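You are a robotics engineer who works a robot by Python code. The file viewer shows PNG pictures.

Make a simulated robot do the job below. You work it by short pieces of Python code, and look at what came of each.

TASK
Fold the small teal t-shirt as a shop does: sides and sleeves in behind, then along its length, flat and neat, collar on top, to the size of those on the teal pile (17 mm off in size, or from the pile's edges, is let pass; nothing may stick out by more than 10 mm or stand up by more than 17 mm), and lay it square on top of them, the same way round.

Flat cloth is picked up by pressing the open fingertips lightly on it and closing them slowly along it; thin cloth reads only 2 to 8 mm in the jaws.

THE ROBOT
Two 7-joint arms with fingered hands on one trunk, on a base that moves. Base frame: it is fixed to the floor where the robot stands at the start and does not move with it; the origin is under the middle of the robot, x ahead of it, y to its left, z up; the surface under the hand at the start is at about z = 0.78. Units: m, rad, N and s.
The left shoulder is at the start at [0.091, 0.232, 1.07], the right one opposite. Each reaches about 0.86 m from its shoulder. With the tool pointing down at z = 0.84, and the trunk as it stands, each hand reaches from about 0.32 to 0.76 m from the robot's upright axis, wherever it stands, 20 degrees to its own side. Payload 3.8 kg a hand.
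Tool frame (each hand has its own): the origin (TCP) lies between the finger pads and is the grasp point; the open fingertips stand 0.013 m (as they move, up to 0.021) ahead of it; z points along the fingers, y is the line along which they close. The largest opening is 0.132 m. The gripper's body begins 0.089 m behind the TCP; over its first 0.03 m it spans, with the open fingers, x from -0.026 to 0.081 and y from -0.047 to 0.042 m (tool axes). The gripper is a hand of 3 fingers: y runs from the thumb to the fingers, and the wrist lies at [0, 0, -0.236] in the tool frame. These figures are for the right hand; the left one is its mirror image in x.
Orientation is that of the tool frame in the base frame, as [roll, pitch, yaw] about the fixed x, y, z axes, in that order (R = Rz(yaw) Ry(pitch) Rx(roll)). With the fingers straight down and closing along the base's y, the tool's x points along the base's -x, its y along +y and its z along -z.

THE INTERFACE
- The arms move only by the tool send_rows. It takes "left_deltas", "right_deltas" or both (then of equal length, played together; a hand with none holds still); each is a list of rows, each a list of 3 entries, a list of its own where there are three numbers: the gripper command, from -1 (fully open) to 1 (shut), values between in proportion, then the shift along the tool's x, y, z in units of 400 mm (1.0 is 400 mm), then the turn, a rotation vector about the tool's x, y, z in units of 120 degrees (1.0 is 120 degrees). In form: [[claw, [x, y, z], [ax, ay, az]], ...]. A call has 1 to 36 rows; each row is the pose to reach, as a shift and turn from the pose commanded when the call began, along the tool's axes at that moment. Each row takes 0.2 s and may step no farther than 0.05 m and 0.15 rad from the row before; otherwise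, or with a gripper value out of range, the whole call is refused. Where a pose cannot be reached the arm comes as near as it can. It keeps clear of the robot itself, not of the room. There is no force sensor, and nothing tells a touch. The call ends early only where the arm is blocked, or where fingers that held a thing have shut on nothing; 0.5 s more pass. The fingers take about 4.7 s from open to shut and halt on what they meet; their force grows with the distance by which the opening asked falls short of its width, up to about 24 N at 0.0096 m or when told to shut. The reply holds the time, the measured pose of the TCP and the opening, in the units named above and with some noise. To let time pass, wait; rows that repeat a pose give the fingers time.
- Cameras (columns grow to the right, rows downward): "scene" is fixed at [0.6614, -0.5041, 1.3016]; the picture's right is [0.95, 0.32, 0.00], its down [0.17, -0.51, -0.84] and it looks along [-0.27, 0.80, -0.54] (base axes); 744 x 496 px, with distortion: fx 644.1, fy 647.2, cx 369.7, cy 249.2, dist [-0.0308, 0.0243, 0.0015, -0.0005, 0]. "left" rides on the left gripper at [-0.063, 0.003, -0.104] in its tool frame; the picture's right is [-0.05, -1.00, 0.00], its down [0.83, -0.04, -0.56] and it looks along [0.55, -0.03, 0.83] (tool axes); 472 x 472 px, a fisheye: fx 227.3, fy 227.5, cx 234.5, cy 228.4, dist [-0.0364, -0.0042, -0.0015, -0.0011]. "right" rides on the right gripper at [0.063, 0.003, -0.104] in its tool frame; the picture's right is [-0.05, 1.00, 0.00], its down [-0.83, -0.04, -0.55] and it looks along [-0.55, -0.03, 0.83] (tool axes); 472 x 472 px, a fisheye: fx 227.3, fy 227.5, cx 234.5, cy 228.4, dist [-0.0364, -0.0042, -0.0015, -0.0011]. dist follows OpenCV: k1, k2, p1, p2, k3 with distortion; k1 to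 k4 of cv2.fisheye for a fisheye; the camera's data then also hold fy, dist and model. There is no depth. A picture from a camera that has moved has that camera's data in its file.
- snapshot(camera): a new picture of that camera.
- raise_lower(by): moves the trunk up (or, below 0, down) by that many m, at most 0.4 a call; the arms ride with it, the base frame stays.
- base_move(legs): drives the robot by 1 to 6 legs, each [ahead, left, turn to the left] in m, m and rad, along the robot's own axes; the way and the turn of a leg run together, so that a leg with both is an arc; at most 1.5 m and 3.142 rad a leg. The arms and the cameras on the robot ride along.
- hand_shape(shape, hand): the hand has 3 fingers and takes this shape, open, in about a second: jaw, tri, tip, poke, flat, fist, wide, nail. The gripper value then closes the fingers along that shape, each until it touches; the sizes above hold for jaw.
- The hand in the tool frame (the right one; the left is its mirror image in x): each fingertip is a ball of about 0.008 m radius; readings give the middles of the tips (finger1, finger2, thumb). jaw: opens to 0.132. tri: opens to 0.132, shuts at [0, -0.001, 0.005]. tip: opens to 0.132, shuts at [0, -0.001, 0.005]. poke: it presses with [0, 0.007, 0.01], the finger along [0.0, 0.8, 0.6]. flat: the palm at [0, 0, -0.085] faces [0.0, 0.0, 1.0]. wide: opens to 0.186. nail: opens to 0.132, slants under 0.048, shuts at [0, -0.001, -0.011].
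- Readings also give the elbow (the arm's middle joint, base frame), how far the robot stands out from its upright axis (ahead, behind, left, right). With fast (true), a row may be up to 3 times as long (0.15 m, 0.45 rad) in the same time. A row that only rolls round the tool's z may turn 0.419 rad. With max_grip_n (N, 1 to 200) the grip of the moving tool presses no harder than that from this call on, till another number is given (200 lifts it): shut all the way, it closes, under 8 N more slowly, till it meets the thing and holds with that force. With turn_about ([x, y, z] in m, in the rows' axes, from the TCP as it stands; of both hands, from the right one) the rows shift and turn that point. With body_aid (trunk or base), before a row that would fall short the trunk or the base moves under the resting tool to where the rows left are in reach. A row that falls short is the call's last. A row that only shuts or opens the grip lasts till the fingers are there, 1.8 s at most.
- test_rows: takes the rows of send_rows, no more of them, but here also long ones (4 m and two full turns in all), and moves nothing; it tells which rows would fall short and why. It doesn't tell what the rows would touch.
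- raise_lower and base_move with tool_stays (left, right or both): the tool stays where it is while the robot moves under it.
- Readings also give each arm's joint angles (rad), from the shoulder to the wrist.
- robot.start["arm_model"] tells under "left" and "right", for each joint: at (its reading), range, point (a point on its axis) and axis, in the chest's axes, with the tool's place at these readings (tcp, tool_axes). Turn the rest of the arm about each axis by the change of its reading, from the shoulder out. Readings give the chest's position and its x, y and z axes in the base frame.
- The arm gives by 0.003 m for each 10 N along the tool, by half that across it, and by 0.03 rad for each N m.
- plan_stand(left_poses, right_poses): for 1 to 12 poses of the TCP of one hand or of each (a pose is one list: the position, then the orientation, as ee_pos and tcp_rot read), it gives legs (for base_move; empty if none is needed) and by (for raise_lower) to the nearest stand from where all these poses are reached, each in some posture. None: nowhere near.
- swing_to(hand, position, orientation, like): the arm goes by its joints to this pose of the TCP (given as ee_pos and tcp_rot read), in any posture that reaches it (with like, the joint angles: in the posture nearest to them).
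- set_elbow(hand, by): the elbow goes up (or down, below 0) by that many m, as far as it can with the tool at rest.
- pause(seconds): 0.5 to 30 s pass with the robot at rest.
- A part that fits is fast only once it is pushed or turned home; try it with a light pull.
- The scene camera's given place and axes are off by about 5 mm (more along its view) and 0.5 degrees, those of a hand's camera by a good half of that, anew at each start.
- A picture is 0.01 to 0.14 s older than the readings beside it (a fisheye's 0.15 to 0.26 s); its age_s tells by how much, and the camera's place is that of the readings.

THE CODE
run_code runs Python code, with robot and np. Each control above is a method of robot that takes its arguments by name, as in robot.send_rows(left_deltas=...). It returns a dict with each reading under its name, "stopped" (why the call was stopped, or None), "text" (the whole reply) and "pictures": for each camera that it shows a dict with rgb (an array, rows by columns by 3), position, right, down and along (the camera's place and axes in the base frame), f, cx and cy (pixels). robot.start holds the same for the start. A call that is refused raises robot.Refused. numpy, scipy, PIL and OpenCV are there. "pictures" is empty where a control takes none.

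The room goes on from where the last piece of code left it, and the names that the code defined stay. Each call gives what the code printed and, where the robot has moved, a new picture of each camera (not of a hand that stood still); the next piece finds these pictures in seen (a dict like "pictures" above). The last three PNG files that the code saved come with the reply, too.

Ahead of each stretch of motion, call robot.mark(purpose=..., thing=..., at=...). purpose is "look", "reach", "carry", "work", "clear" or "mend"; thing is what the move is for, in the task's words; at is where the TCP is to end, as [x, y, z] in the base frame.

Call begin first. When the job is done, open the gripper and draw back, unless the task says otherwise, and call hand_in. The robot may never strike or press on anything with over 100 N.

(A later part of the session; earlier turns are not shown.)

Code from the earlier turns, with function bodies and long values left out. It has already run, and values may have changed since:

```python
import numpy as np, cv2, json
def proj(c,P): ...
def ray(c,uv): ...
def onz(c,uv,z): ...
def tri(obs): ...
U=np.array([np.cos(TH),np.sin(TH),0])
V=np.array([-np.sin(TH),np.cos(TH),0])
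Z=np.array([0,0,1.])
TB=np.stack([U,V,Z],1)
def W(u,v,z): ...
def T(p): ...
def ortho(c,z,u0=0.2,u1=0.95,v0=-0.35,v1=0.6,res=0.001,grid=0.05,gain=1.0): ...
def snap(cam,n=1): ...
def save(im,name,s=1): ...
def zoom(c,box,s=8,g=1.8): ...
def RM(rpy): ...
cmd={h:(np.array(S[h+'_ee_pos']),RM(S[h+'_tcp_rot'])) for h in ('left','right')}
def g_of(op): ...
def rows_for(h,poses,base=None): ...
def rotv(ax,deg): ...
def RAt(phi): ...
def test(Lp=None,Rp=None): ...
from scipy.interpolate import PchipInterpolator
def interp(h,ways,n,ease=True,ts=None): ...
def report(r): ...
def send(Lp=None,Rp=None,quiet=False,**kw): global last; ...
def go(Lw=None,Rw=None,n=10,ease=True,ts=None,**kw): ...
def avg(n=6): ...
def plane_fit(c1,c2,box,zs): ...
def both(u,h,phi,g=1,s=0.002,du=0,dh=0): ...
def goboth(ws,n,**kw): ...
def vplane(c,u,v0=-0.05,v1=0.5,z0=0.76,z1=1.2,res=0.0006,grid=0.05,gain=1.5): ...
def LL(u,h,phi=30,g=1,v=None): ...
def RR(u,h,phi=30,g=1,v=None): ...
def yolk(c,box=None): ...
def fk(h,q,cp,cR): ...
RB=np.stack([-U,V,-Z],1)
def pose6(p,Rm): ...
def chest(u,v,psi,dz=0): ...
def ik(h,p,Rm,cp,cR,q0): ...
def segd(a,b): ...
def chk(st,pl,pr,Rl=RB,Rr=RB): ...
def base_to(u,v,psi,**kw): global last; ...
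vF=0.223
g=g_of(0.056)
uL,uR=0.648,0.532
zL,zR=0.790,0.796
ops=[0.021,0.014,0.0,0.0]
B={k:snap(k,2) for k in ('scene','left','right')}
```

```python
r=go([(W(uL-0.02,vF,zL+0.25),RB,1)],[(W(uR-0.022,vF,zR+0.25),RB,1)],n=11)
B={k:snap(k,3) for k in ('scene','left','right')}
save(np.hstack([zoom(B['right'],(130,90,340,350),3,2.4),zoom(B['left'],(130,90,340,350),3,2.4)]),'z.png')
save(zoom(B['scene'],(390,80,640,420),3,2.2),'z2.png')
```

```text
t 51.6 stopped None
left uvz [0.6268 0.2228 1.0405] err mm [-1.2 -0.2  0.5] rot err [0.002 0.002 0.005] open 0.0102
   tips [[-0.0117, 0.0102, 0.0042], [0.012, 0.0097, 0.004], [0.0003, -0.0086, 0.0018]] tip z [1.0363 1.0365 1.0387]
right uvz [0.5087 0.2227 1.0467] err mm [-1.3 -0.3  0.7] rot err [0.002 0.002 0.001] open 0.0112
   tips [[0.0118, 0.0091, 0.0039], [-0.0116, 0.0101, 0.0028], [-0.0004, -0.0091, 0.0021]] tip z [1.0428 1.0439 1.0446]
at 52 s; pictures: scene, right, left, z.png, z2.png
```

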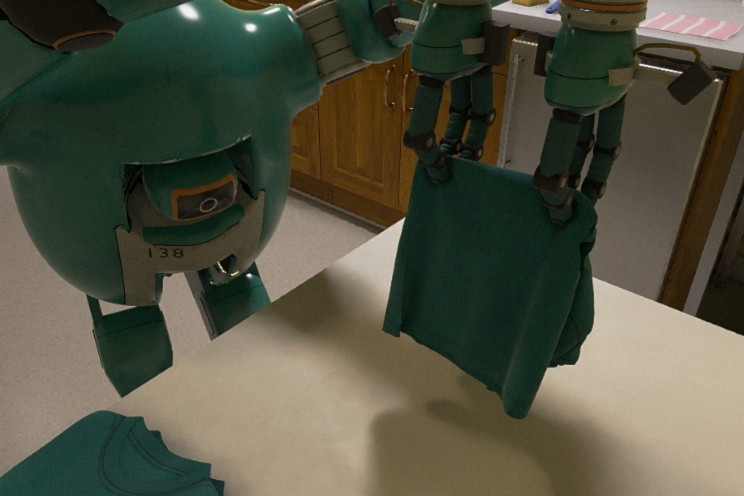

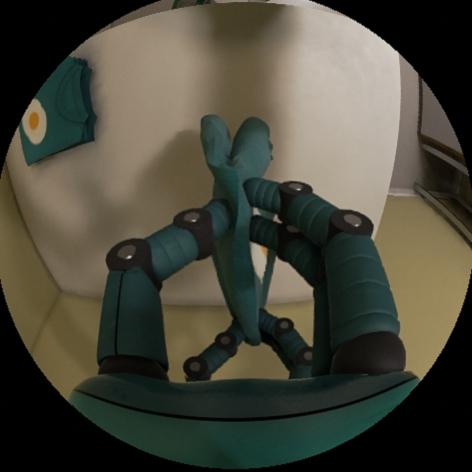

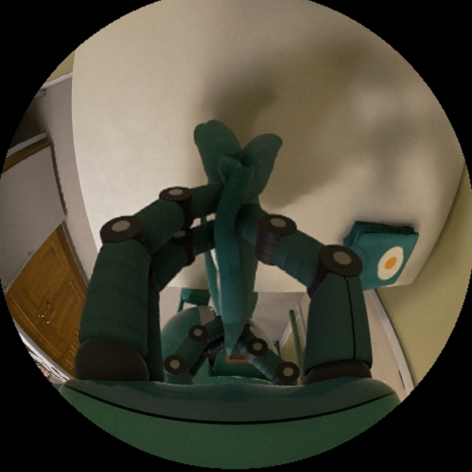

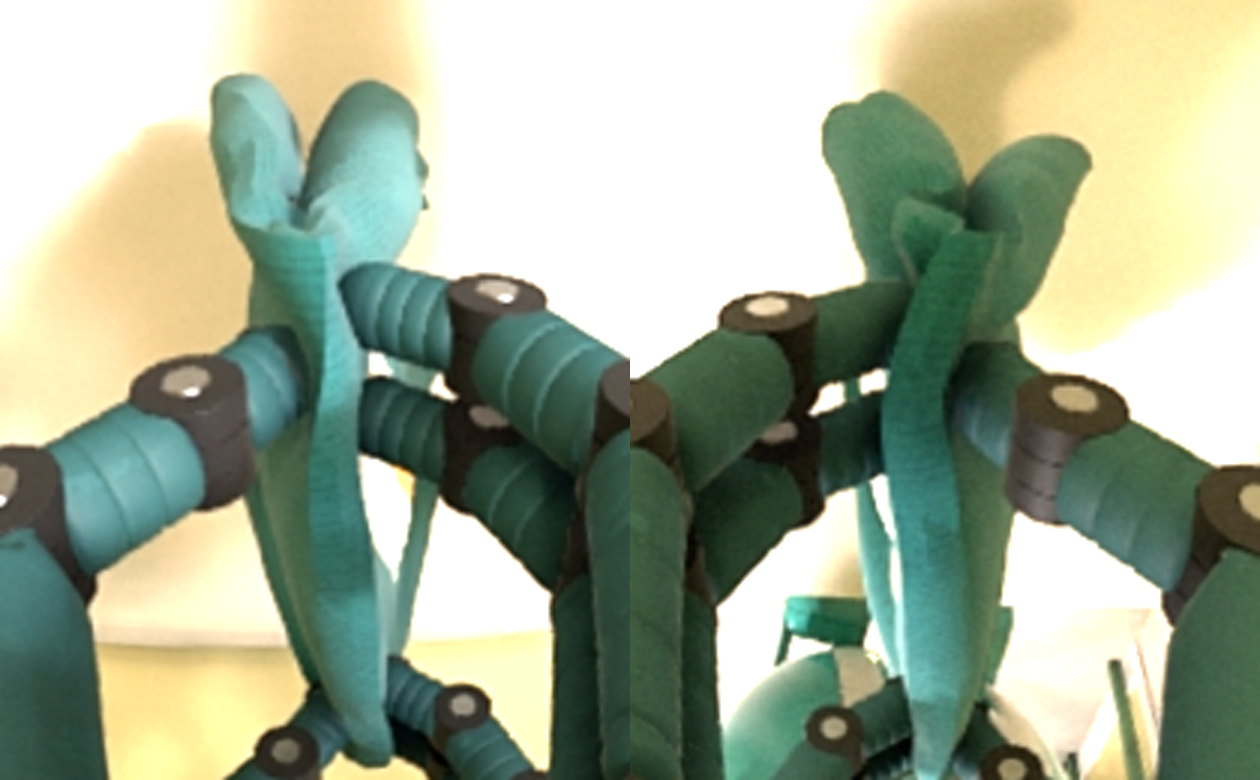

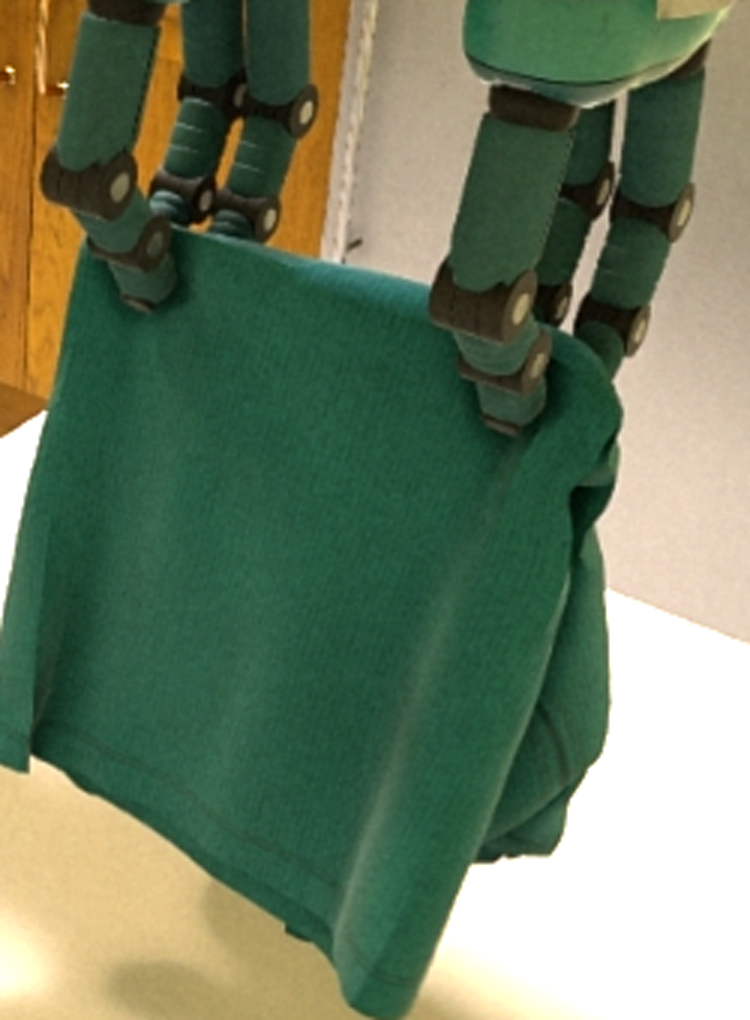

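```python
def onv(c,uv,v):
    d=ray(c,uv); t=(v-T(c['position'])[1])/(d@V); return T(c['position']+d*t[:,None])
print('hem',np.round(onv(B['scene'],[(385,332),(399,337),(440,355),(515,418)],0.205),3))
print('collar',np.round(onv(B['scene'],[(575,365),(592,325)],0.25),3))
robot.mark(purpose='carry',thing='folded small teal t-shirt to the teal pile',at=W(0.336,-0.23,0.845).tolist())
r=base_to(0.02,0.235,-48)
report(r)
dzLR=-0.006
def pair(u,v,z,yaw=2.6,tilt=0,sep=0.118,g=1):
    Rz=rotv(Z,yaw); a=Rz@U; Rm=Rz@rotv(U,tilt)@RB
    return (W(u,v,z+dzLR)+a*sep/2,Rm,g),(W(u,v,z)-a*sep/2,Rm,g)
print((pair(0,0,0,0,15)[0][1][:,2])@TB)
ws=[pair(0.384,-0.025,1.035),pair(0.388,-0.13,0.94,tilt=8),pair(0.392,-0.23,0.845,tilt=15),pair(0.392,-0.26,0.86,tilt=10)]
test([w[0] for w in ws],[w[1] for w in ws])
for w in ws: chk((0.02,0.235,-48),w[0][0],w[1][0],w[0][1],w[1][1])
```

```text
hem [[0.456 0.205 0.831]
 [0.476 0.205 0.834]
 [0.53  0.205 0.839]
 [0.623 0.205 0.807]]
collar [[0.657 0.25  0.866]
 [0.664 0.25  0.92 ]]
leg [-0.015170717241636423, -0.0005745019422961421, -0.4855505376161158]
base [0.018 0.234 0.   ] -47.96845651813338 None
t 53.8 stopped None
left uvz [ 0.5441 -0.0459  1.0406] err mm [0. 0. 0.] rot err [0. 0. 0.] open 0.0102
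   tips [[-0.0122, 0.0098, 0.0031], [0.0123, 0.0107, 0.003], [-0.0003, -0.0075, 0.0023]] tip z [1.0375 1.0376 1.0383]
right uvz [0.4396 0.0087 1.0461] err mm [0. 0. 0.] rot err [0. 0. 0.] open 0.0112
   tips [[0.0118, 0.0091, 0.0039], [-0.0116, 0.0101, 0.0028], [-0.0004, -0.0091, 0.0021]] tip z [1.0422 1.0433 1.044 ]
[ 1.78799087e-18  2.58819045e-01 -9.65925826e-01]
left hand would fall short: row 3, 4 (row 3: the arm is stretched; short by 0.022 m and 0.017 rad; no clear posture reaches the last pose from here; it does with the base 0.071 m ahead and -0.071 to the left; it does with the tool turned by [-0.506, 0.157, 0.0] rad about the base axes; with body_aid the robot looks for a place from which the rows are in reach)
left fingertips at the last pose, as now bent (base frame): [[0.346, -0.393, 0.853], [0.324, -0.385, 0.853], [0.33, -0.406, 0.85]]
right fingertips at the last pose, as now bent (base frame): [[0.211, -0.35, 0.858], [0.234, -0.356, 0.859], [0.217, -0.371, 0.857]]
(0.02, 0.235, -48) err 0.0 0.0 gap 0.118 relbow [ 0.08 -0.19  1.26] ql [ 2.7  1.2 -1.8  1.8 -1.   1.5  0.4] qr [ 2.6  0.7 -1.5  1.7  2.2 -1.6 -1. ]
(0.02, 0.235, -48) err 0.0 0.0 gap 0.118 relbow [ 0.04 -0.25  1.2 ] ql [ 2.4  0.8 -1.7  1.3 -1.1  1.6  0.3] qr [ 2.4  0.9 -1.7  1.6  2.1 -1.4 -1.3]
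(0.02, 0.235, -48) err 0.01 0.0 gap 0.113 relbow [ 0.04 -0.28  1.13] ql [ 2.2  0.1 -1.7  0.2 -1.2  1.8 -0.2] qr [ 2.2  0.9 -1.7  1.3  2.2 -1.3 -1.6]
(0.02, 0.235, -48) err 0.014 0.0 gap 0.114 relbow [ 0.04 -0.27  1.14] ql [ 2.2  0.1 -1.7  0.2 -1.2  1.7 -0.2] qr [ 2.2  0.9 -1.7  1.3  2.1 -1.4 -1.7]
at 54 s; pictures: scene, right, left
```

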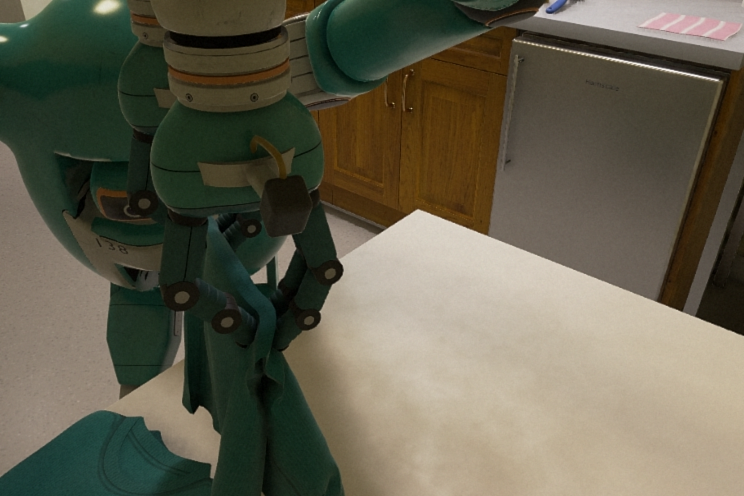

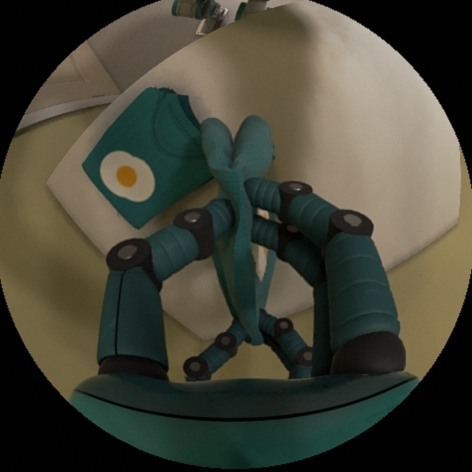

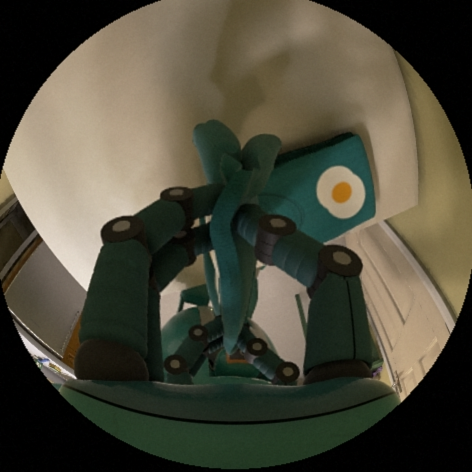

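```python
st=(0.04,0.205,-57)
ws=[pair(0.384,-0.025,1.045),pair(0.388,-0.13,0.94,tilt=8),pair(0.392,-0.23,0.845,tilt=15),pair(0.392,-0.265,0.86,tilt=10)]
for w in ws: chk(st,w[0][0],w[1][0],w[0][1],w[1][1])
chk(st,cmd['left'][0],cmd['right'][0],cmd['left'][1],cmd['right'][1])
J={k:snap(k,2) for k in ('scene','left','right')}
r=base_to(*st,tool_stays='both')
report(r)
test([w[0] for w in ws],[w[1] for w in ws])
save(np.hstack([ortho(J[k],z,0.27,0.52,-0.28,0.02,0.0005,gain=1.8) for k,z in (('left',0.812),('right',0.818))]),'p.png')
```

```text
(0.04, 0.205, -57) err 0.0 0.0 gap 0.118 relbow [ 0.07 -0.19  1.26] ql [ 3.   1.4 -2.   2.  -0.9  1.6  0.5] qr [ 2.7  0.5 -1.4  1.6  2.2 -1.6 -1. ]
(0.04, 0.205, -57) err 0.0 0.0 gap 0.118 relbow [ 0.05 -0.25  1.2 ] ql [ 2.4  1.1 -1.8  1.7 -1.1  1.5  0.5] qr [ 2.5  0.7 -1.6  1.6  2.1 -1.4 -1.3]
(0.04, 0.205, -57) err 0.0 0.0 gap 0.118 relbow [ 0.04 -0.28  1.13] ql [ 2.2  0.7 -1.7  1.  -1.2  1.6  0.2] qr [ 2.2  0.7 -1.7  1.3  2.2 -1.4 -1.6]
(0.04, 0.205, -57) err 0.0 0.0 gap 0.118 relbow [ 0.04 -0.28  1.14] ql [ 2.2  0.6 -1.7  0.9 -1.2  1.6  0.2] qr [ 2.3  0.7 -1.7  1.2  2.1 -1.4 -1.7]
(0.04, 0.205, -57) err 0.0 0.0 gap 0.105 relbow [ 0.16 -0.09  1.22] ql [ 3.   1.4 -2.2  1.7 -1.   1.6 -0.4] qr [ 2.7  0.1 -1.4  0.9  2.1 -1.7 -0.7]
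leg [0.036506635535396, -0.0007460569056409787, -0.15763017029560533]
base [0.038 0.203 0.   ] -57.02118968120038 None
t 58.8 stopped None
left uvz [ 0.544  -0.0448  1.0407] err mm [0. 0. 0.] rot err [0. 0. 0.] open 0.0102
   tips [[-0.0122, 0.0098, 0.0031], [0.0123, 0.0107, 0.003], [-0.0003, -0.0075, 0.0023]] tip z [1.0376 1.0377 1.0384]
right uvz [0.4389 0.0102 1.046 ] err mm [0. 0. 0.] rot err [0. 0. 0.] open 0.0112
   tips [[0.0118, 0.0091, 0.0039], [-0.0116, 0.0101, 0.0028], [-0.0004, -0.0091, 0.0021]] tip z [1.0421 1.0432 1.0439]
every row is in reach
left fingertips at the last pose, as now bent (base frame): [[0.345, -0.398, 0.853], [0.322, -0.39, 0.853], [0.328, -0.411, 0.85]]
right fingertips at the last pose, as now bent (base frame): [[0.21, -0.355, 0.858], [0.233, -0.362, 0.859], [0.215, -0.376, 0.857]]
at 59 s; pictures: scene, p.png
```

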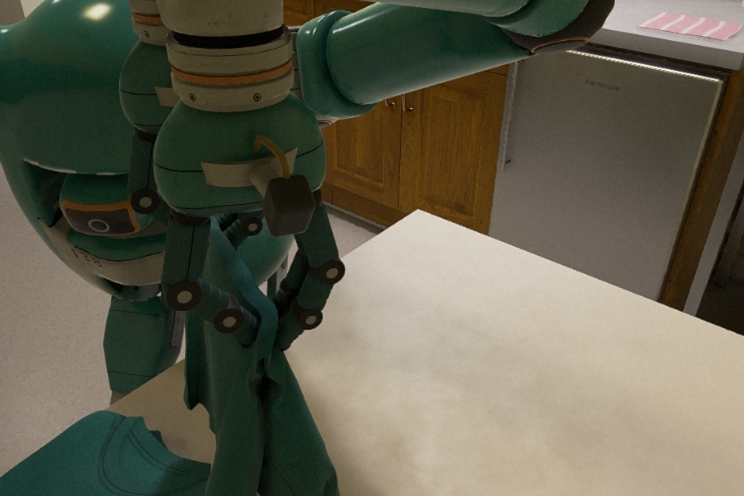

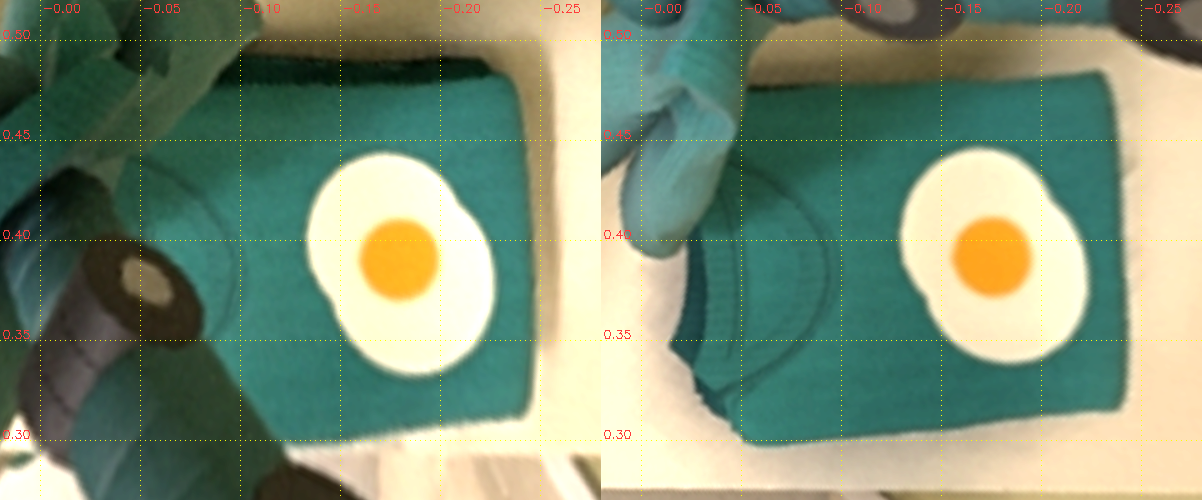

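```python
def gop(ws,n,**kw): return go([w[0] for w in ws],[w[1] for w in ws],n=n,**kw)
def carry(path,quiet=False):
    ws=[pair(*p) if not isinstance(p,dict) else pair(**p) for p in path]
    return send([w[0] for w in ws],[w[1] for w in ws],quiet=quiet)
m=T((cmd['left'][0]+cmd['right'][0])/2); d=T(cmd['left'][0]-cmd['right'][0]); y0=np.degrees(np.arctan2(d[1],d[0])); print(m,y0)
s=np.arange(1,13)/12; s=s*s*(3-2*s)
r=carry([(m[0]+(0.385-m[0])*k,m[1]+(-0.02-m[1])*k,1.046+0.004*np.sin(np.pi*k),y0+(2.6-y0)*k) for k in s])
B={k:snap(k,2) for k in ('scene','left','right')}
save(np.hstack([zoom(B['right'],(60,60,340,350),3,2.2),zoom(B['left'],(150,60,430,350),3,2.2)]),'z.png')
```

```text
[ 0.49149174 -0.01732299  1.04335   ] -27.60972850999159
t 62.6 stopped None
left uvz [ 0.4435 -0.0177  1.0397] err mm [-0.5 -0.4 -0.3] rot err [ 0.002 -0.002 -0.   ] open 0.0093
   tips [[-0.0131, 0.0102, 0.0037], [0.0123, 0.0107, 0.003], [-0.0003, -0.0075, 0.0023]] tip z [1.036  1.0367 1.0374]
right uvz [ 0.3268 -0.0228  1.0456] err mm [ 0.7 -0.1 -0.4] rot err [-0.002 -0.002 -0.005] open 0.0109
   tips [[0.0118, 0.0091, 0.0039], [-0.0116, 0.0101, 0.0028], [0.0004, -0.0089, 0.0012]] tip z [1.0417 1.0428 1.0444]
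at 63 s; pictures: scene, right, left, z.png
```

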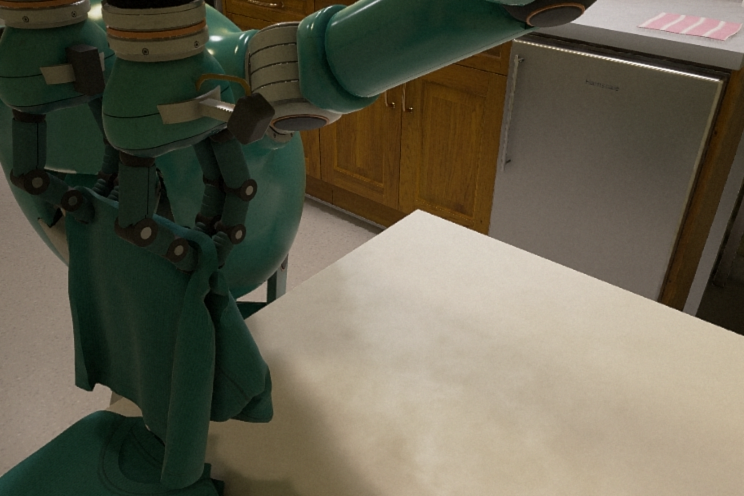

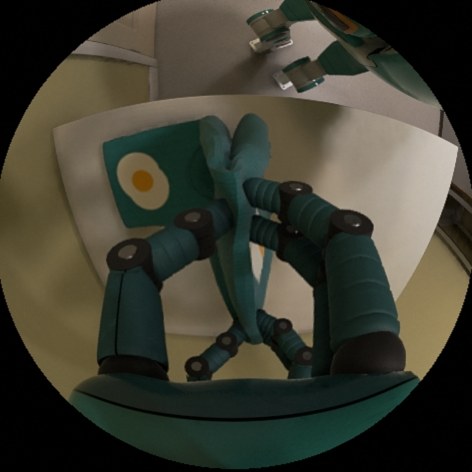

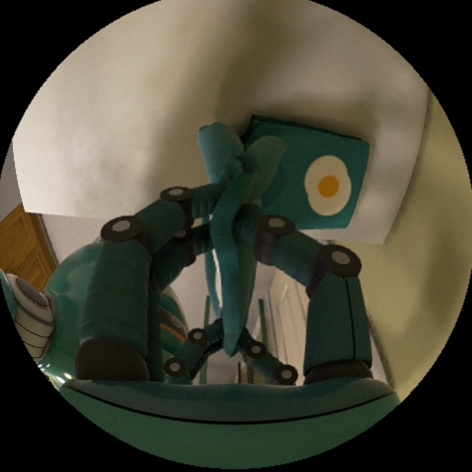

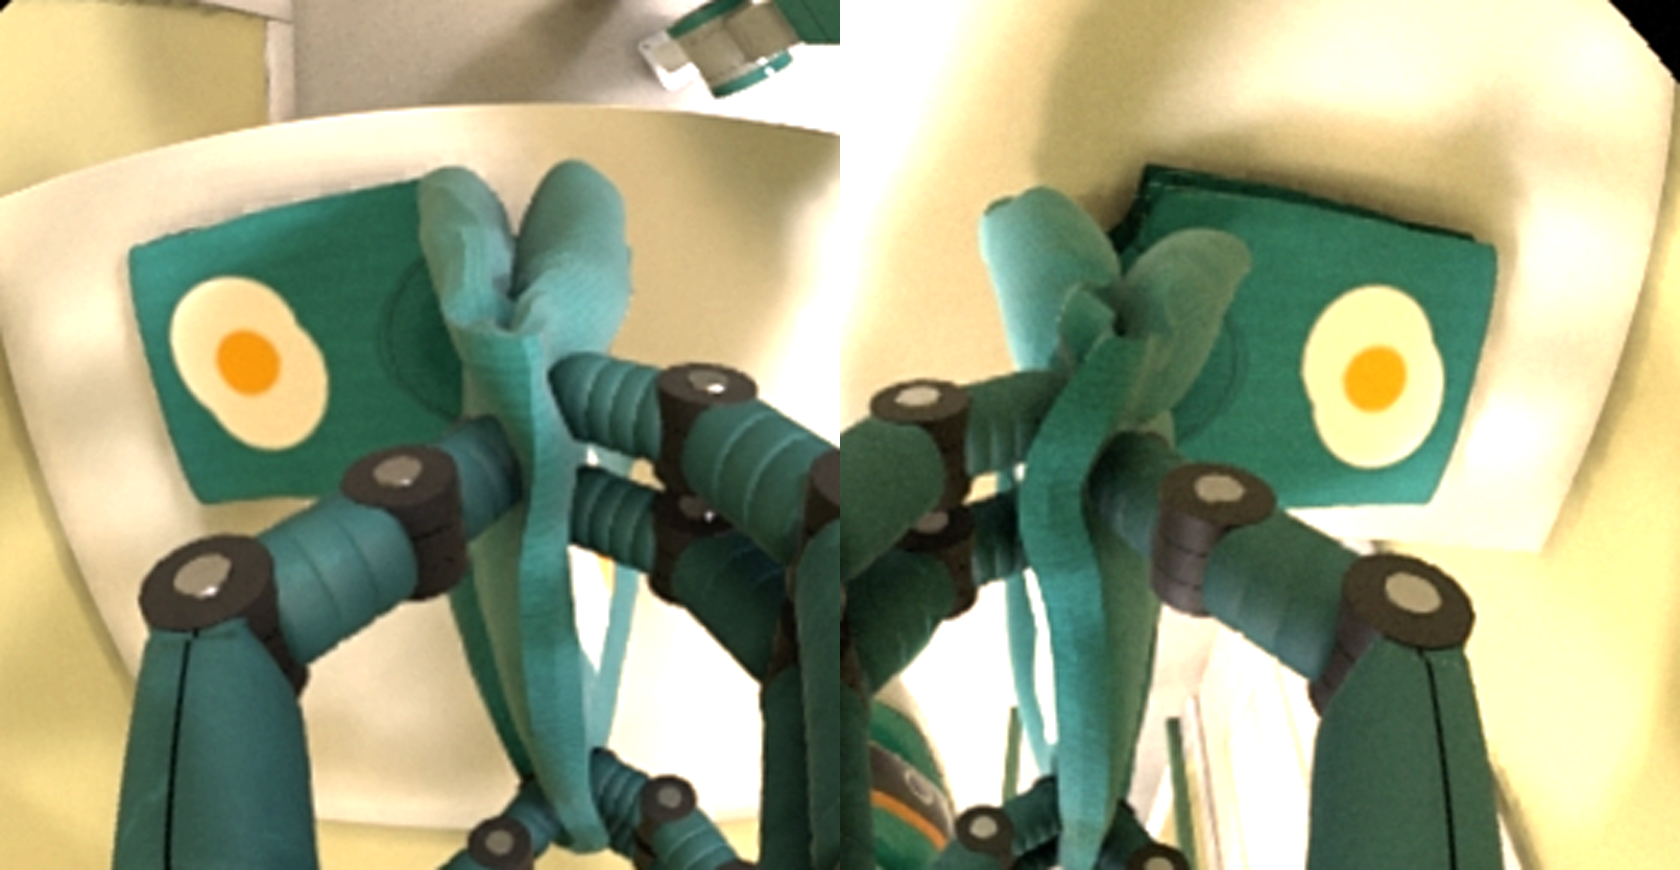

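```python
robot.mark(purpose='carry',thing='folded small teal t-shirt: lay it on the teal pile',at=W(0.337,-0.232,0.845).tolist())
def uc(v): return 0.386+(-0.04-v)*0.048
way=np.array([(-0.02,1.046,0),(0.012,1.040,0),(0.024,1.024,0),(0.008,1.010,0),(-0.035,0.995,2),(-0.085,0.957,5),(-0.135,0.917,8)])
ts=np.array([0,3,5,7,10,13,17]); f=PchipInterpolator(ts,way)
r=carry([(uc(min(v,-0.02)),v,z,2.6,t) for v,z,t in f(np.arange(1,18))])
B={k:snap(k,2) for k in ('scene','left','right')}
save(np.hstack([zoom(B['right'],(100,60,400,350),3,2.2),zoom(B['left'],(70,60,370,350),3,2.2)]),'z.png')
save(zoom(B['scene'],(0,300,300,496),4,2.2),'z2.png')
```

```text
t 66.7 stopped None
left uvz [ 0.4497 -0.1326  0.9103] err mm [ 0.2 -0.3 -0.7] rot err [0.002 0.    0.002] open 0.0093
   tips [[-0.0131, 0.0102, 0.0037], [0.0116, 0.01, 0.0039], [-0.0002, -0.0068, 0.0024]] tip z [0.9081 0.9079 0.907 ]
right uvz [ 0.3319 -0.1382  0.9175] err mm [ 0.3 -0.5  0.5] rot err [-0.002 -0.002  0.002] open 0.0109
   tips [[0.0118, 0.0091, 0.0039], [-0.0116, 0.0101, 0.0028], [0.0004, -0.0089, 0.0012]] tip z [0.9149 0.9161 0.9151]
at 67 s; pictures: scene, right, left, z.png, z2.png
```

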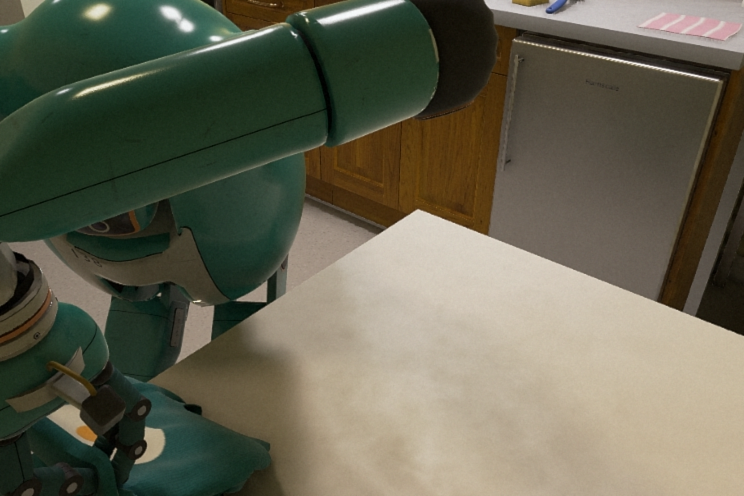

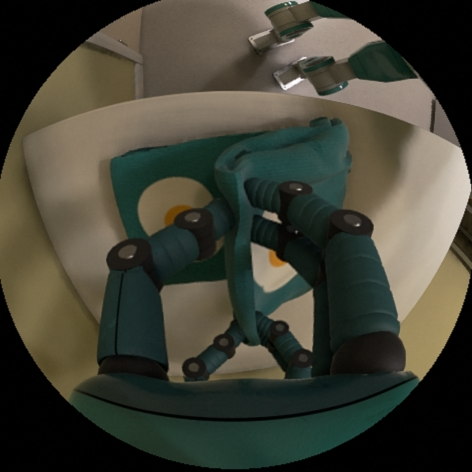

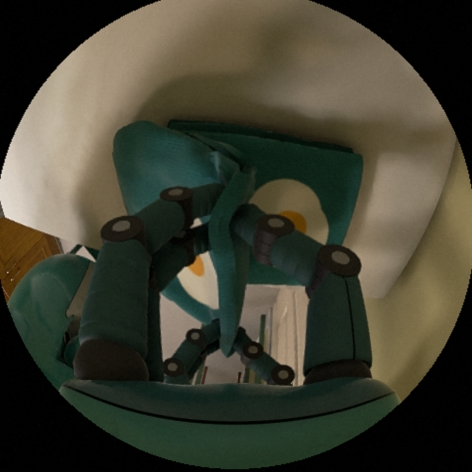

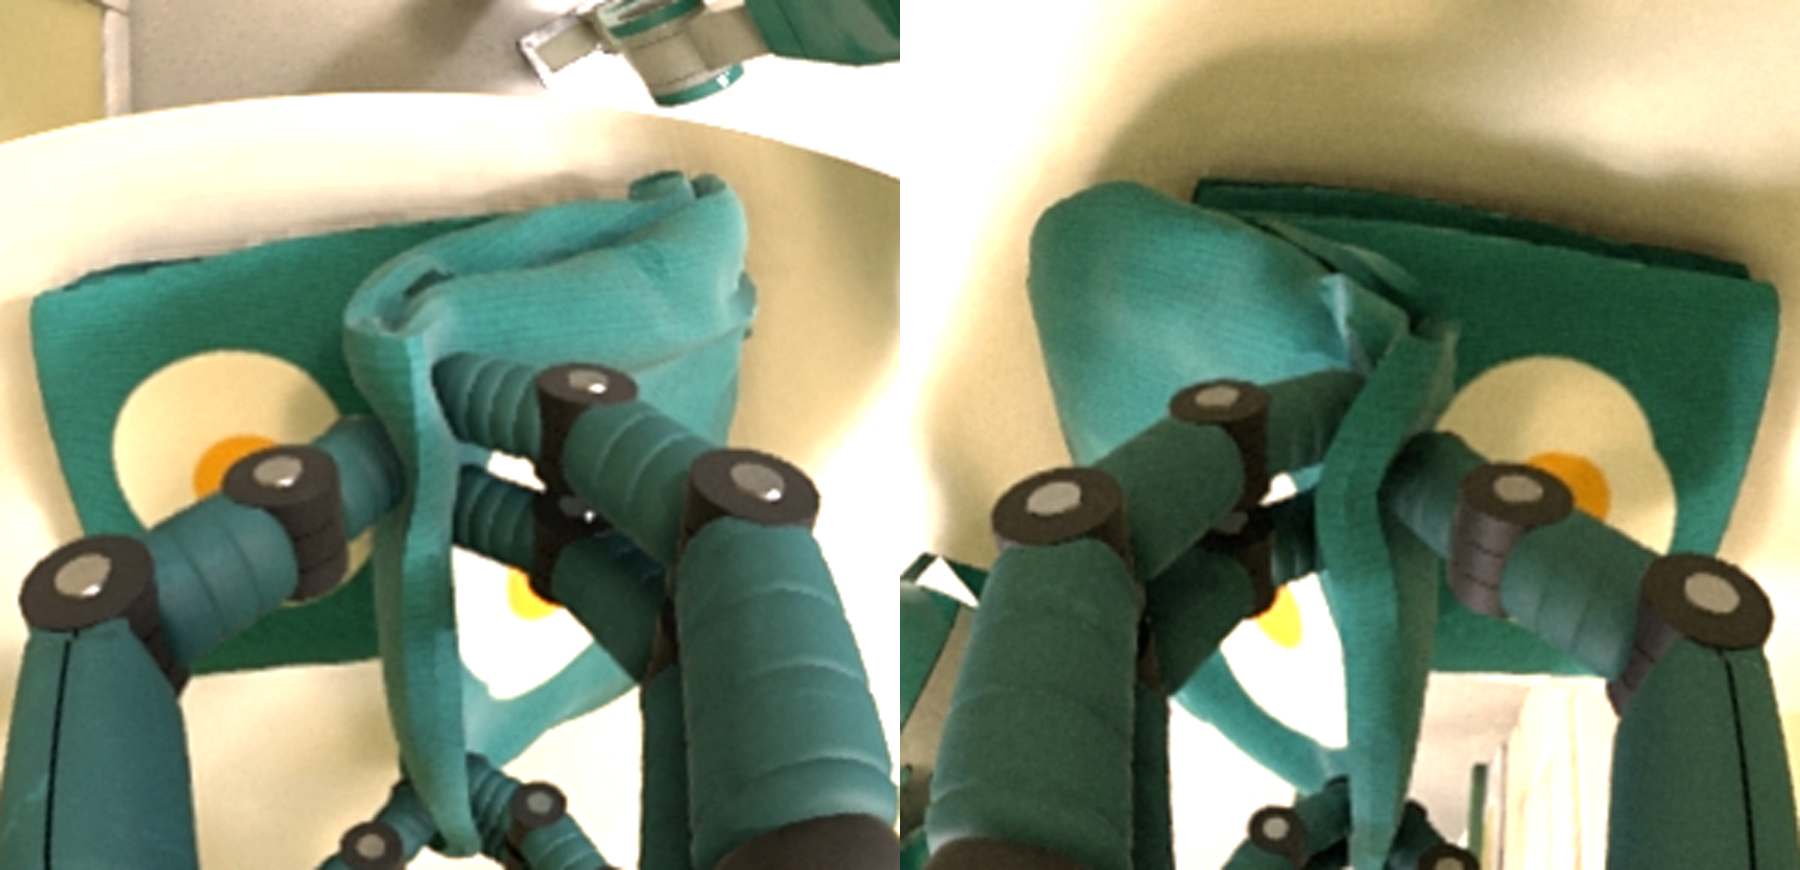

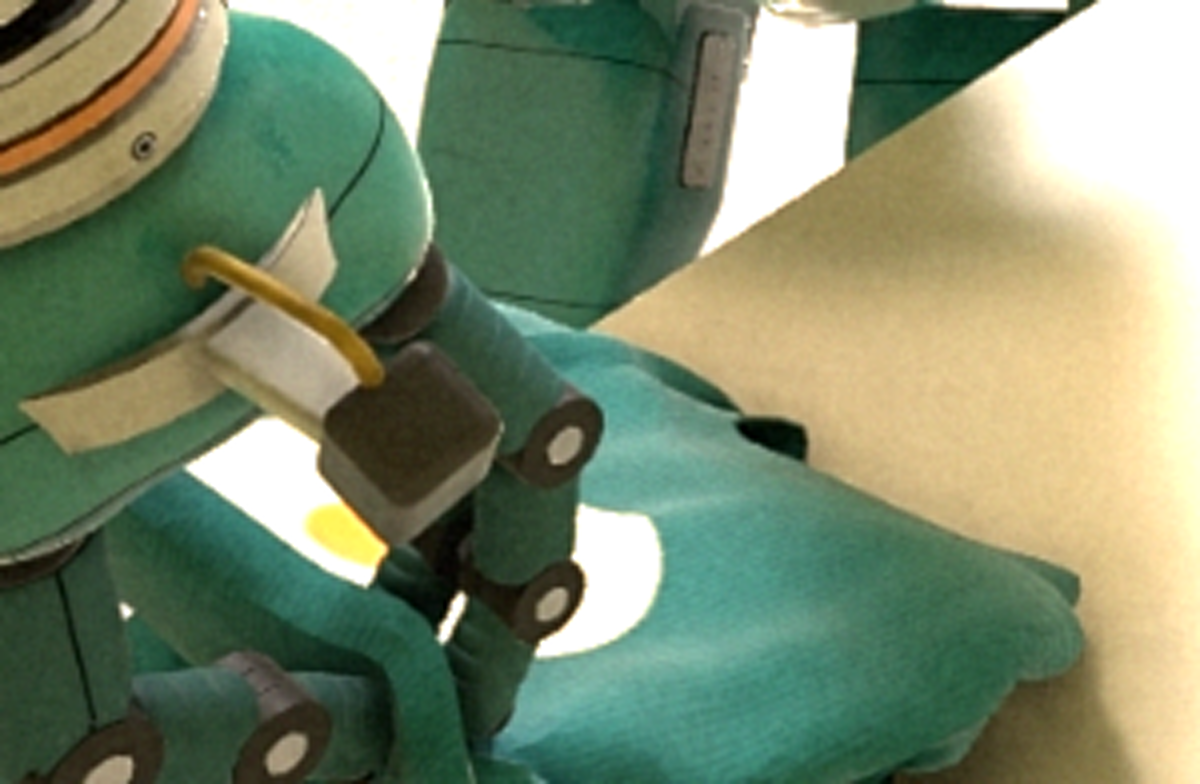

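```python
way=np.array([(-0.135,0.917,8),(-0.18,0.882,12),(-0.218,0.856,15)])
f=PchipInterpolator([0,4,9],way)
r=carry([(uc(v),v,z,2.6,t) for v,z,t in f(np.arange(1,10))])
B={k:snap(k,3) for k in ('scene','left','right')}
save(np.hstack([zoom(B['right'],(130,60,430,350),3,2.2),zoom(B['left'],(40,60,340,350),3,2.2)]),'z.png')
save(zoom(B['scene'],(0,330,260,496),5,2.2),'z2.png')
save(np.hstack([ortho(B[k],z,0.26,0.52,-0.28,0.04,0.0005,gain=1.8) for k,z in (('left',0.83),('right',0.836))]),'p.png')
print(T(r['right_elbow']),T(r['left_elbow']))
```

```text
t 69.1 stopped None
left uvz [ 0.4531 -0.2155  0.8502] err mm [-0.4 -0.2  0.2] rot err [ 0.002 -0.002 -0.002] open 0.0093
   tips [[-0.0131, 0.0102, 0.0037], [0.0116, 0.01, 0.0039], [-0.0002, -0.0068, 0.0024]] tip z [0.8493 0.849  0.8461]
right uvz [ 0.3357 -0.2212  0.856 ] err mm [ 0.1 -0.6  0. ] rot err [-0.    -0.001  0.002] open 0.0109
   tips [[0.0118, 0.0091, 0.0039], [-0.0116, 0.0101, 0.0028], [0.0004, -0.0089, 0.0012]] tip z [0.8546 0.8559 0.8525]
[ 0.03912665 -0.28739783  1.0729    ] [0.49185703 0.01510877 1.1291    ]
at 69 s; pictures: scene, right, left, z.png, z2.png, p.png
```

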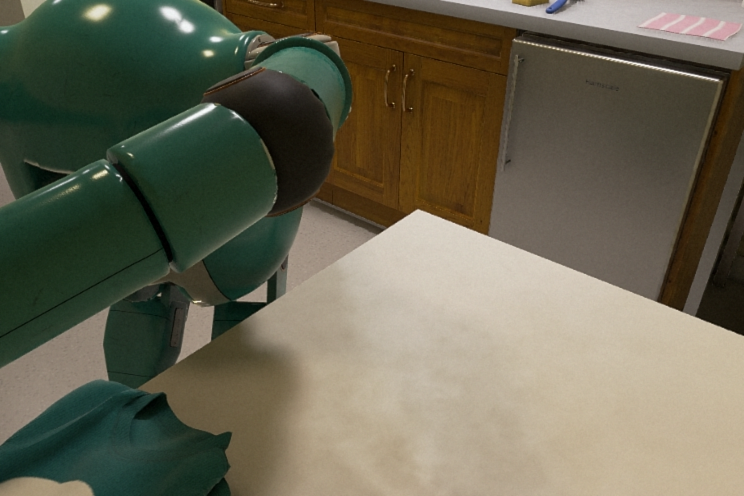

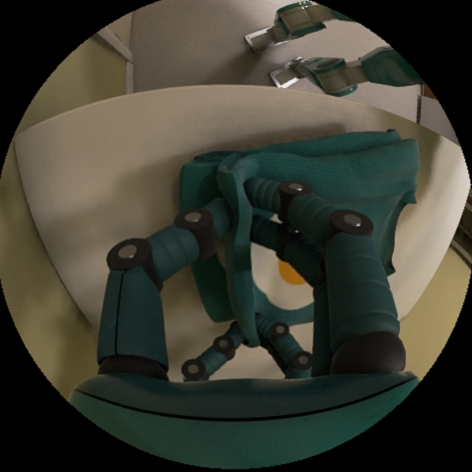

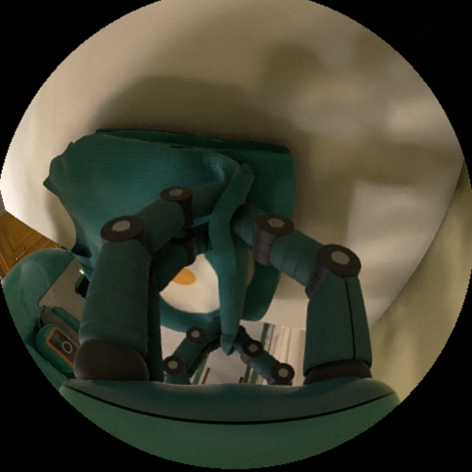

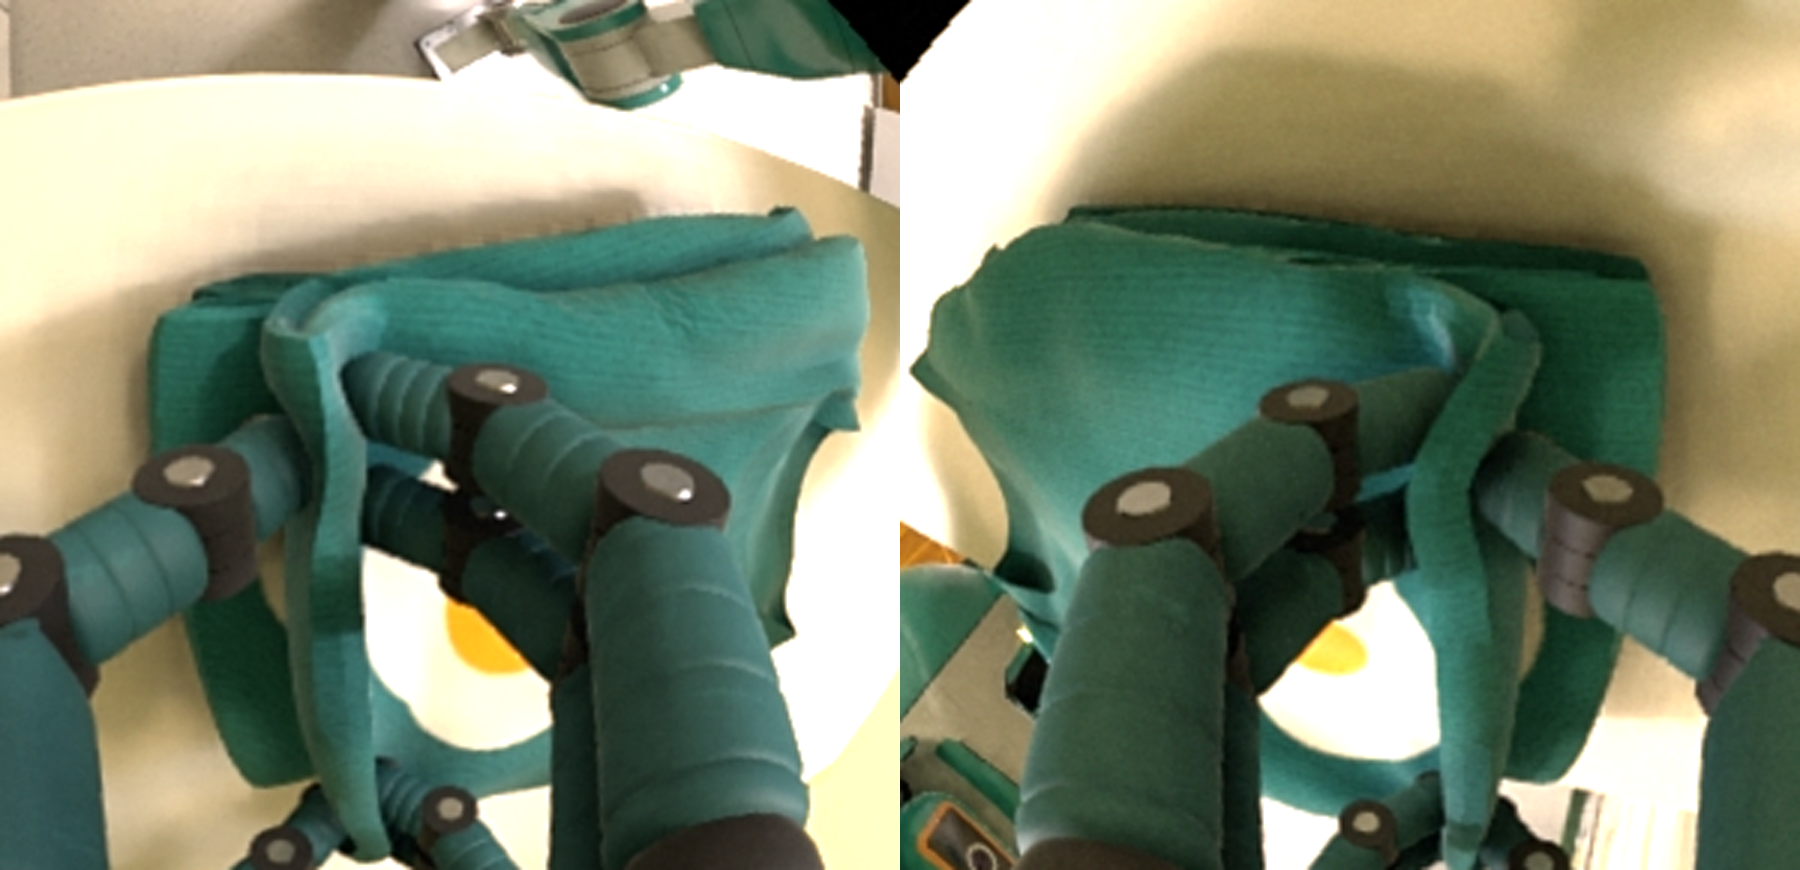

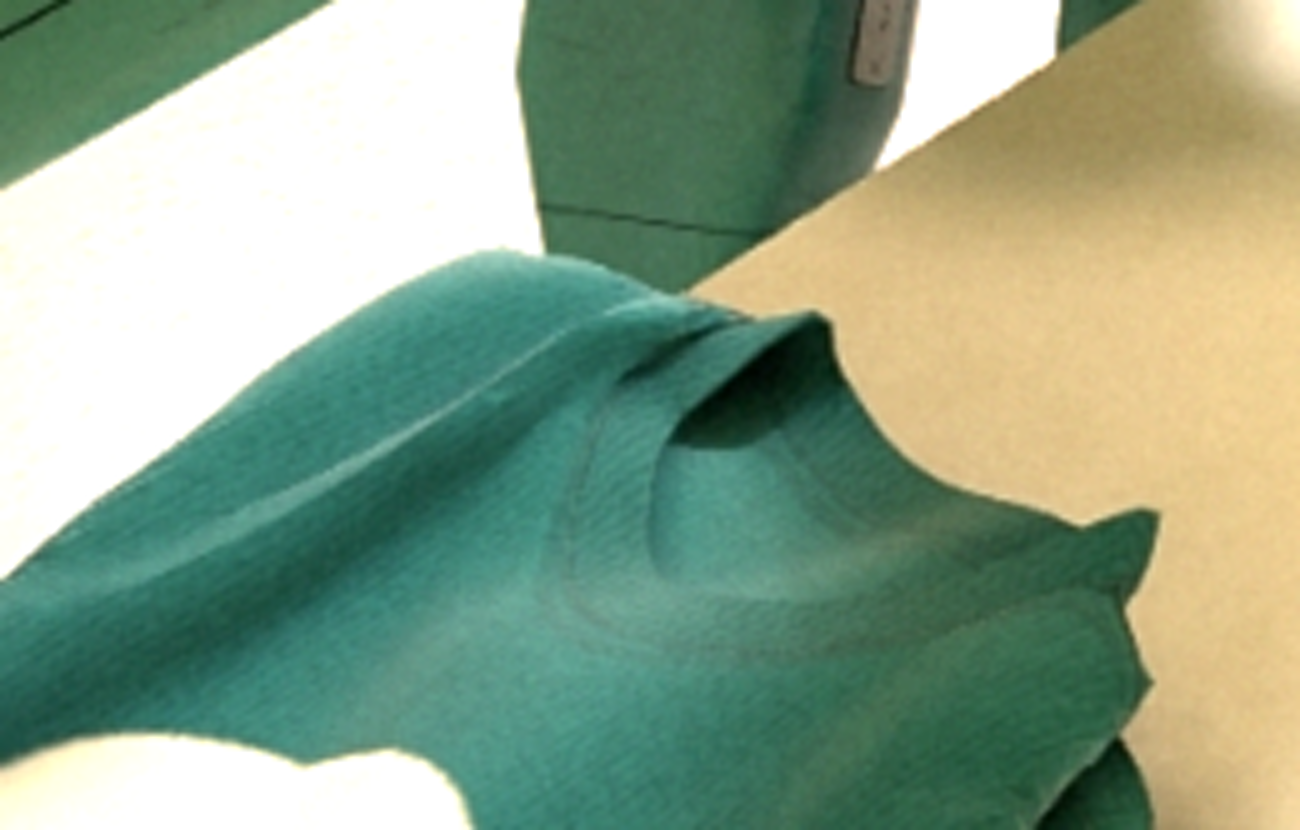

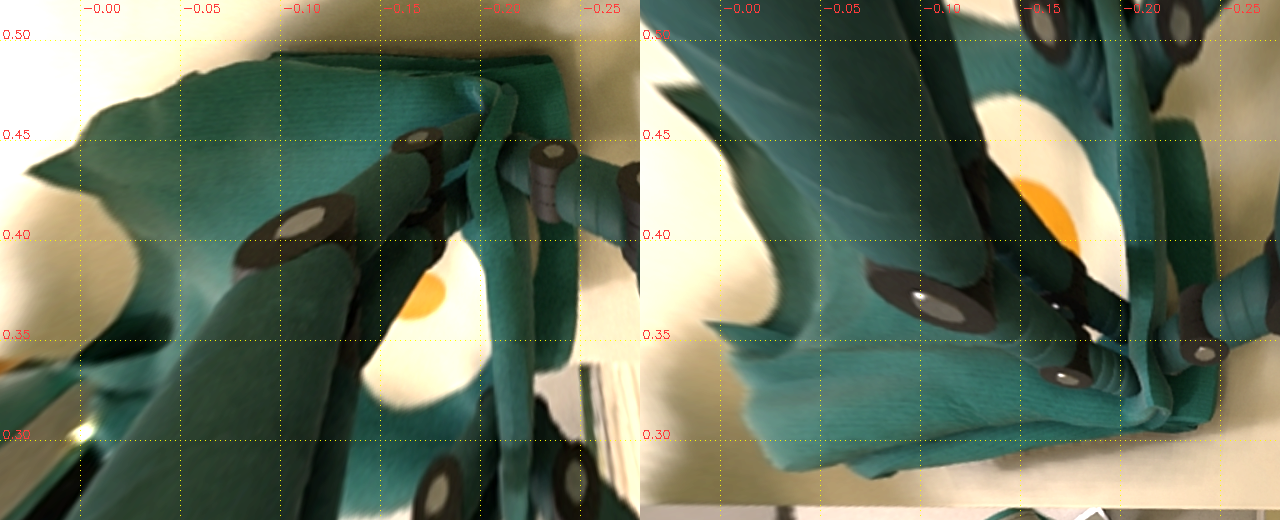

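```python
def t3(n,*o):
    p,e=tri(o);print(n,np.round(T(p),4),[x.tolist() for x in e]); return T(p)
t3('near neck',(B['scene'],(163.6,392.5)),(B['right'],(130+857/3,60+430/3)))
t3('far neck',(B['scene'],(231.2,432.3)),(B['right'],(130+793/3,60+635/3)),(B['left'],(40+12/3,60+370/3)))
t3('far neck',(B['scene'],(231.2,432.3)),(B['left'],(40+12/3,60+370/3)))
t3('near shoulder',(B['scene'],(100,380)),(B['right'],(130+855/3,60+240/3)))
t3('far shoulder bump',(B['scene'],(230.5,466.5)),(B['left'],(40+97/3,60+250/3)))
t3('yolk',(B['right'],(130+495/3,60+625/3)),(B['left'],(40+425/3,60+645/3)))
t3('ridge near end',(B['right'],(130+322/3,60+340/3)),(B['left'],(40+575/3,60+875/3)))
t3('ridge far end',(B['right'],(130+378/3,60+855/3)),(B['left'],(40+600/3,60+330/3)))
for z in (0.825,0.835): print('hem near corner',T(onz(B['right'],[(130+790/3,60+208/3)],z)))
```

```text
near neck [ 0.3531 -0.0155  0.8454] [[0.0, -1.3], [-0.9, 0.1]]
far neck [ 0.4469 -0.0106  0.8498] [[-1.1, 0.2], [-1.9, -1.7], [-3.2, 0.4]]
far neck [ 0.4438 -0.0071  0.8441] [[0.3, 0.5], [-0.1, 0.5]]
near shoulder [ 0.2853 -0.0443  0.8415] [[-0.0, -0.8], [-0.7, 0.2]]
far shoulder bump [ 0.4684 -0.0283  0.8192] [[4.3, 13.6], [-6.4, 10.4]]
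yolk [ 0.3919 -0.1751  0.848 ] [[-5.0, -0.6], [-5.1, 0.8]]
ridge near end [ 0.3106 -0.2239  0.8574] [[-8.4, 0.7], [-4.2, -0.2]]
ridge far end [ 0.4825 -0.2086  0.8583] [[-7.9, 0.7], [-17.6, 0.1]]
hem near corner [[ 0.28185192 -0.06155075  0.825     ]]
hem near corner [[ 0.28128994 -0.07554905  0.835     ]]
at 69 s; pictures: none, as the robot has not moved
```

```python
ws=[pair(uc(-0.234),-0.234,0.842,tilt=20),pair(uc(-0.234),-0.27,0.845,tilt=18),pair(uc(-0.234),-0.27,0.90,tilt=10)]
test([w[0] for w in ws],[w[1] for w in ws])
r=carry([(uc(-0.234),v,z,2.6,t) for v,z,t in ((-0.223,0.853,16),(-0.229,0.848,18),(-0.233,0.844,19.5),(-0.234,0.842,20))])
robot.mark(purpose='clear',thing='folded small teal t-shirt on the pile',at=W(0.337,-0.26,0.90).tolist())
r=carry([(uc(-0.234),-0.234,0.842,2.6,20,0.118,g_of(o)) for o in (0.02,0.038)])
B={k:snap(k,2) for k in ('scene','left','right')}
save(np.hstack([zoom(B['right'],(130,60,430,350),3,2.2),zoom(B['left'],(40,60,340,350),3,2.2)]),'z.png')
```

```text
every row is in reach
left fingertips at the last pose, as now bent (base frame): [[0.346, -0.403, 0.892], [0.324, -0.396, 0.892], [0.33, -0.416, 0.891]]
right fingertips at the last pose, as now bent (base frame): [[0.211, -0.361, 0.898], [0.234, -0.367, 0.899], [0.217, -0.382, 0.898]]
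t 70.5 stopped None
left uvz [ 0.4539 -0.2314  0.8371] err mm [-0.4 -0.1  1.1] rot err [-0.    -0.    -0.003] open 0.0086
   tips [[-0.0131, 0.0102, 0.0037], [0.0116, 0.01, 0.0039], [-0.0002, -0.0068, 0.0024]] tip z [0.8371 0.8369 0.8325]
right uvz [ 0.3367 -0.2364  0.8431] err mm [0.3 0.3 1.1] rot err [-0.003 -0.002  0.002] open 0.0109
   tips [[0.0118, 0.0091, 0.0039], [-0.0116, 0.0101, 0.0028], [0.0004, -0.0089, 0.0012]] tip z [0.8425 0.8439 0.839 ]
t 72.1 stopped None
left uvz [ 0.4541 -0.2317  0.8356] err mm [-0.1 -0.4 -0.4] rot err [-0.001 -0.    -0.003] open 0.0387
   tips [[-0.0121, 0.0273, 0.0052], [0.0121, 0.0284, 0.0049], [-0.0001, -0.0283, 0.0038]] tip z [0.84   0.8407 0.8224]
right uvz [ 0.3367 -0.2371  0.8422] err mm [ 0.3 -0.4  0.2] rot err [-0.005 -0.     0.002] open 0.0371
   tips [[0.012, 0.0271, 0.006], [-0.0125, 0.0273, 0.0062], [-0.0001, -0.0276, 0.0034]] tip z [0.8457 0.8456 0.8297]
at 72 s; pictures: scene, right, left, z.png
```

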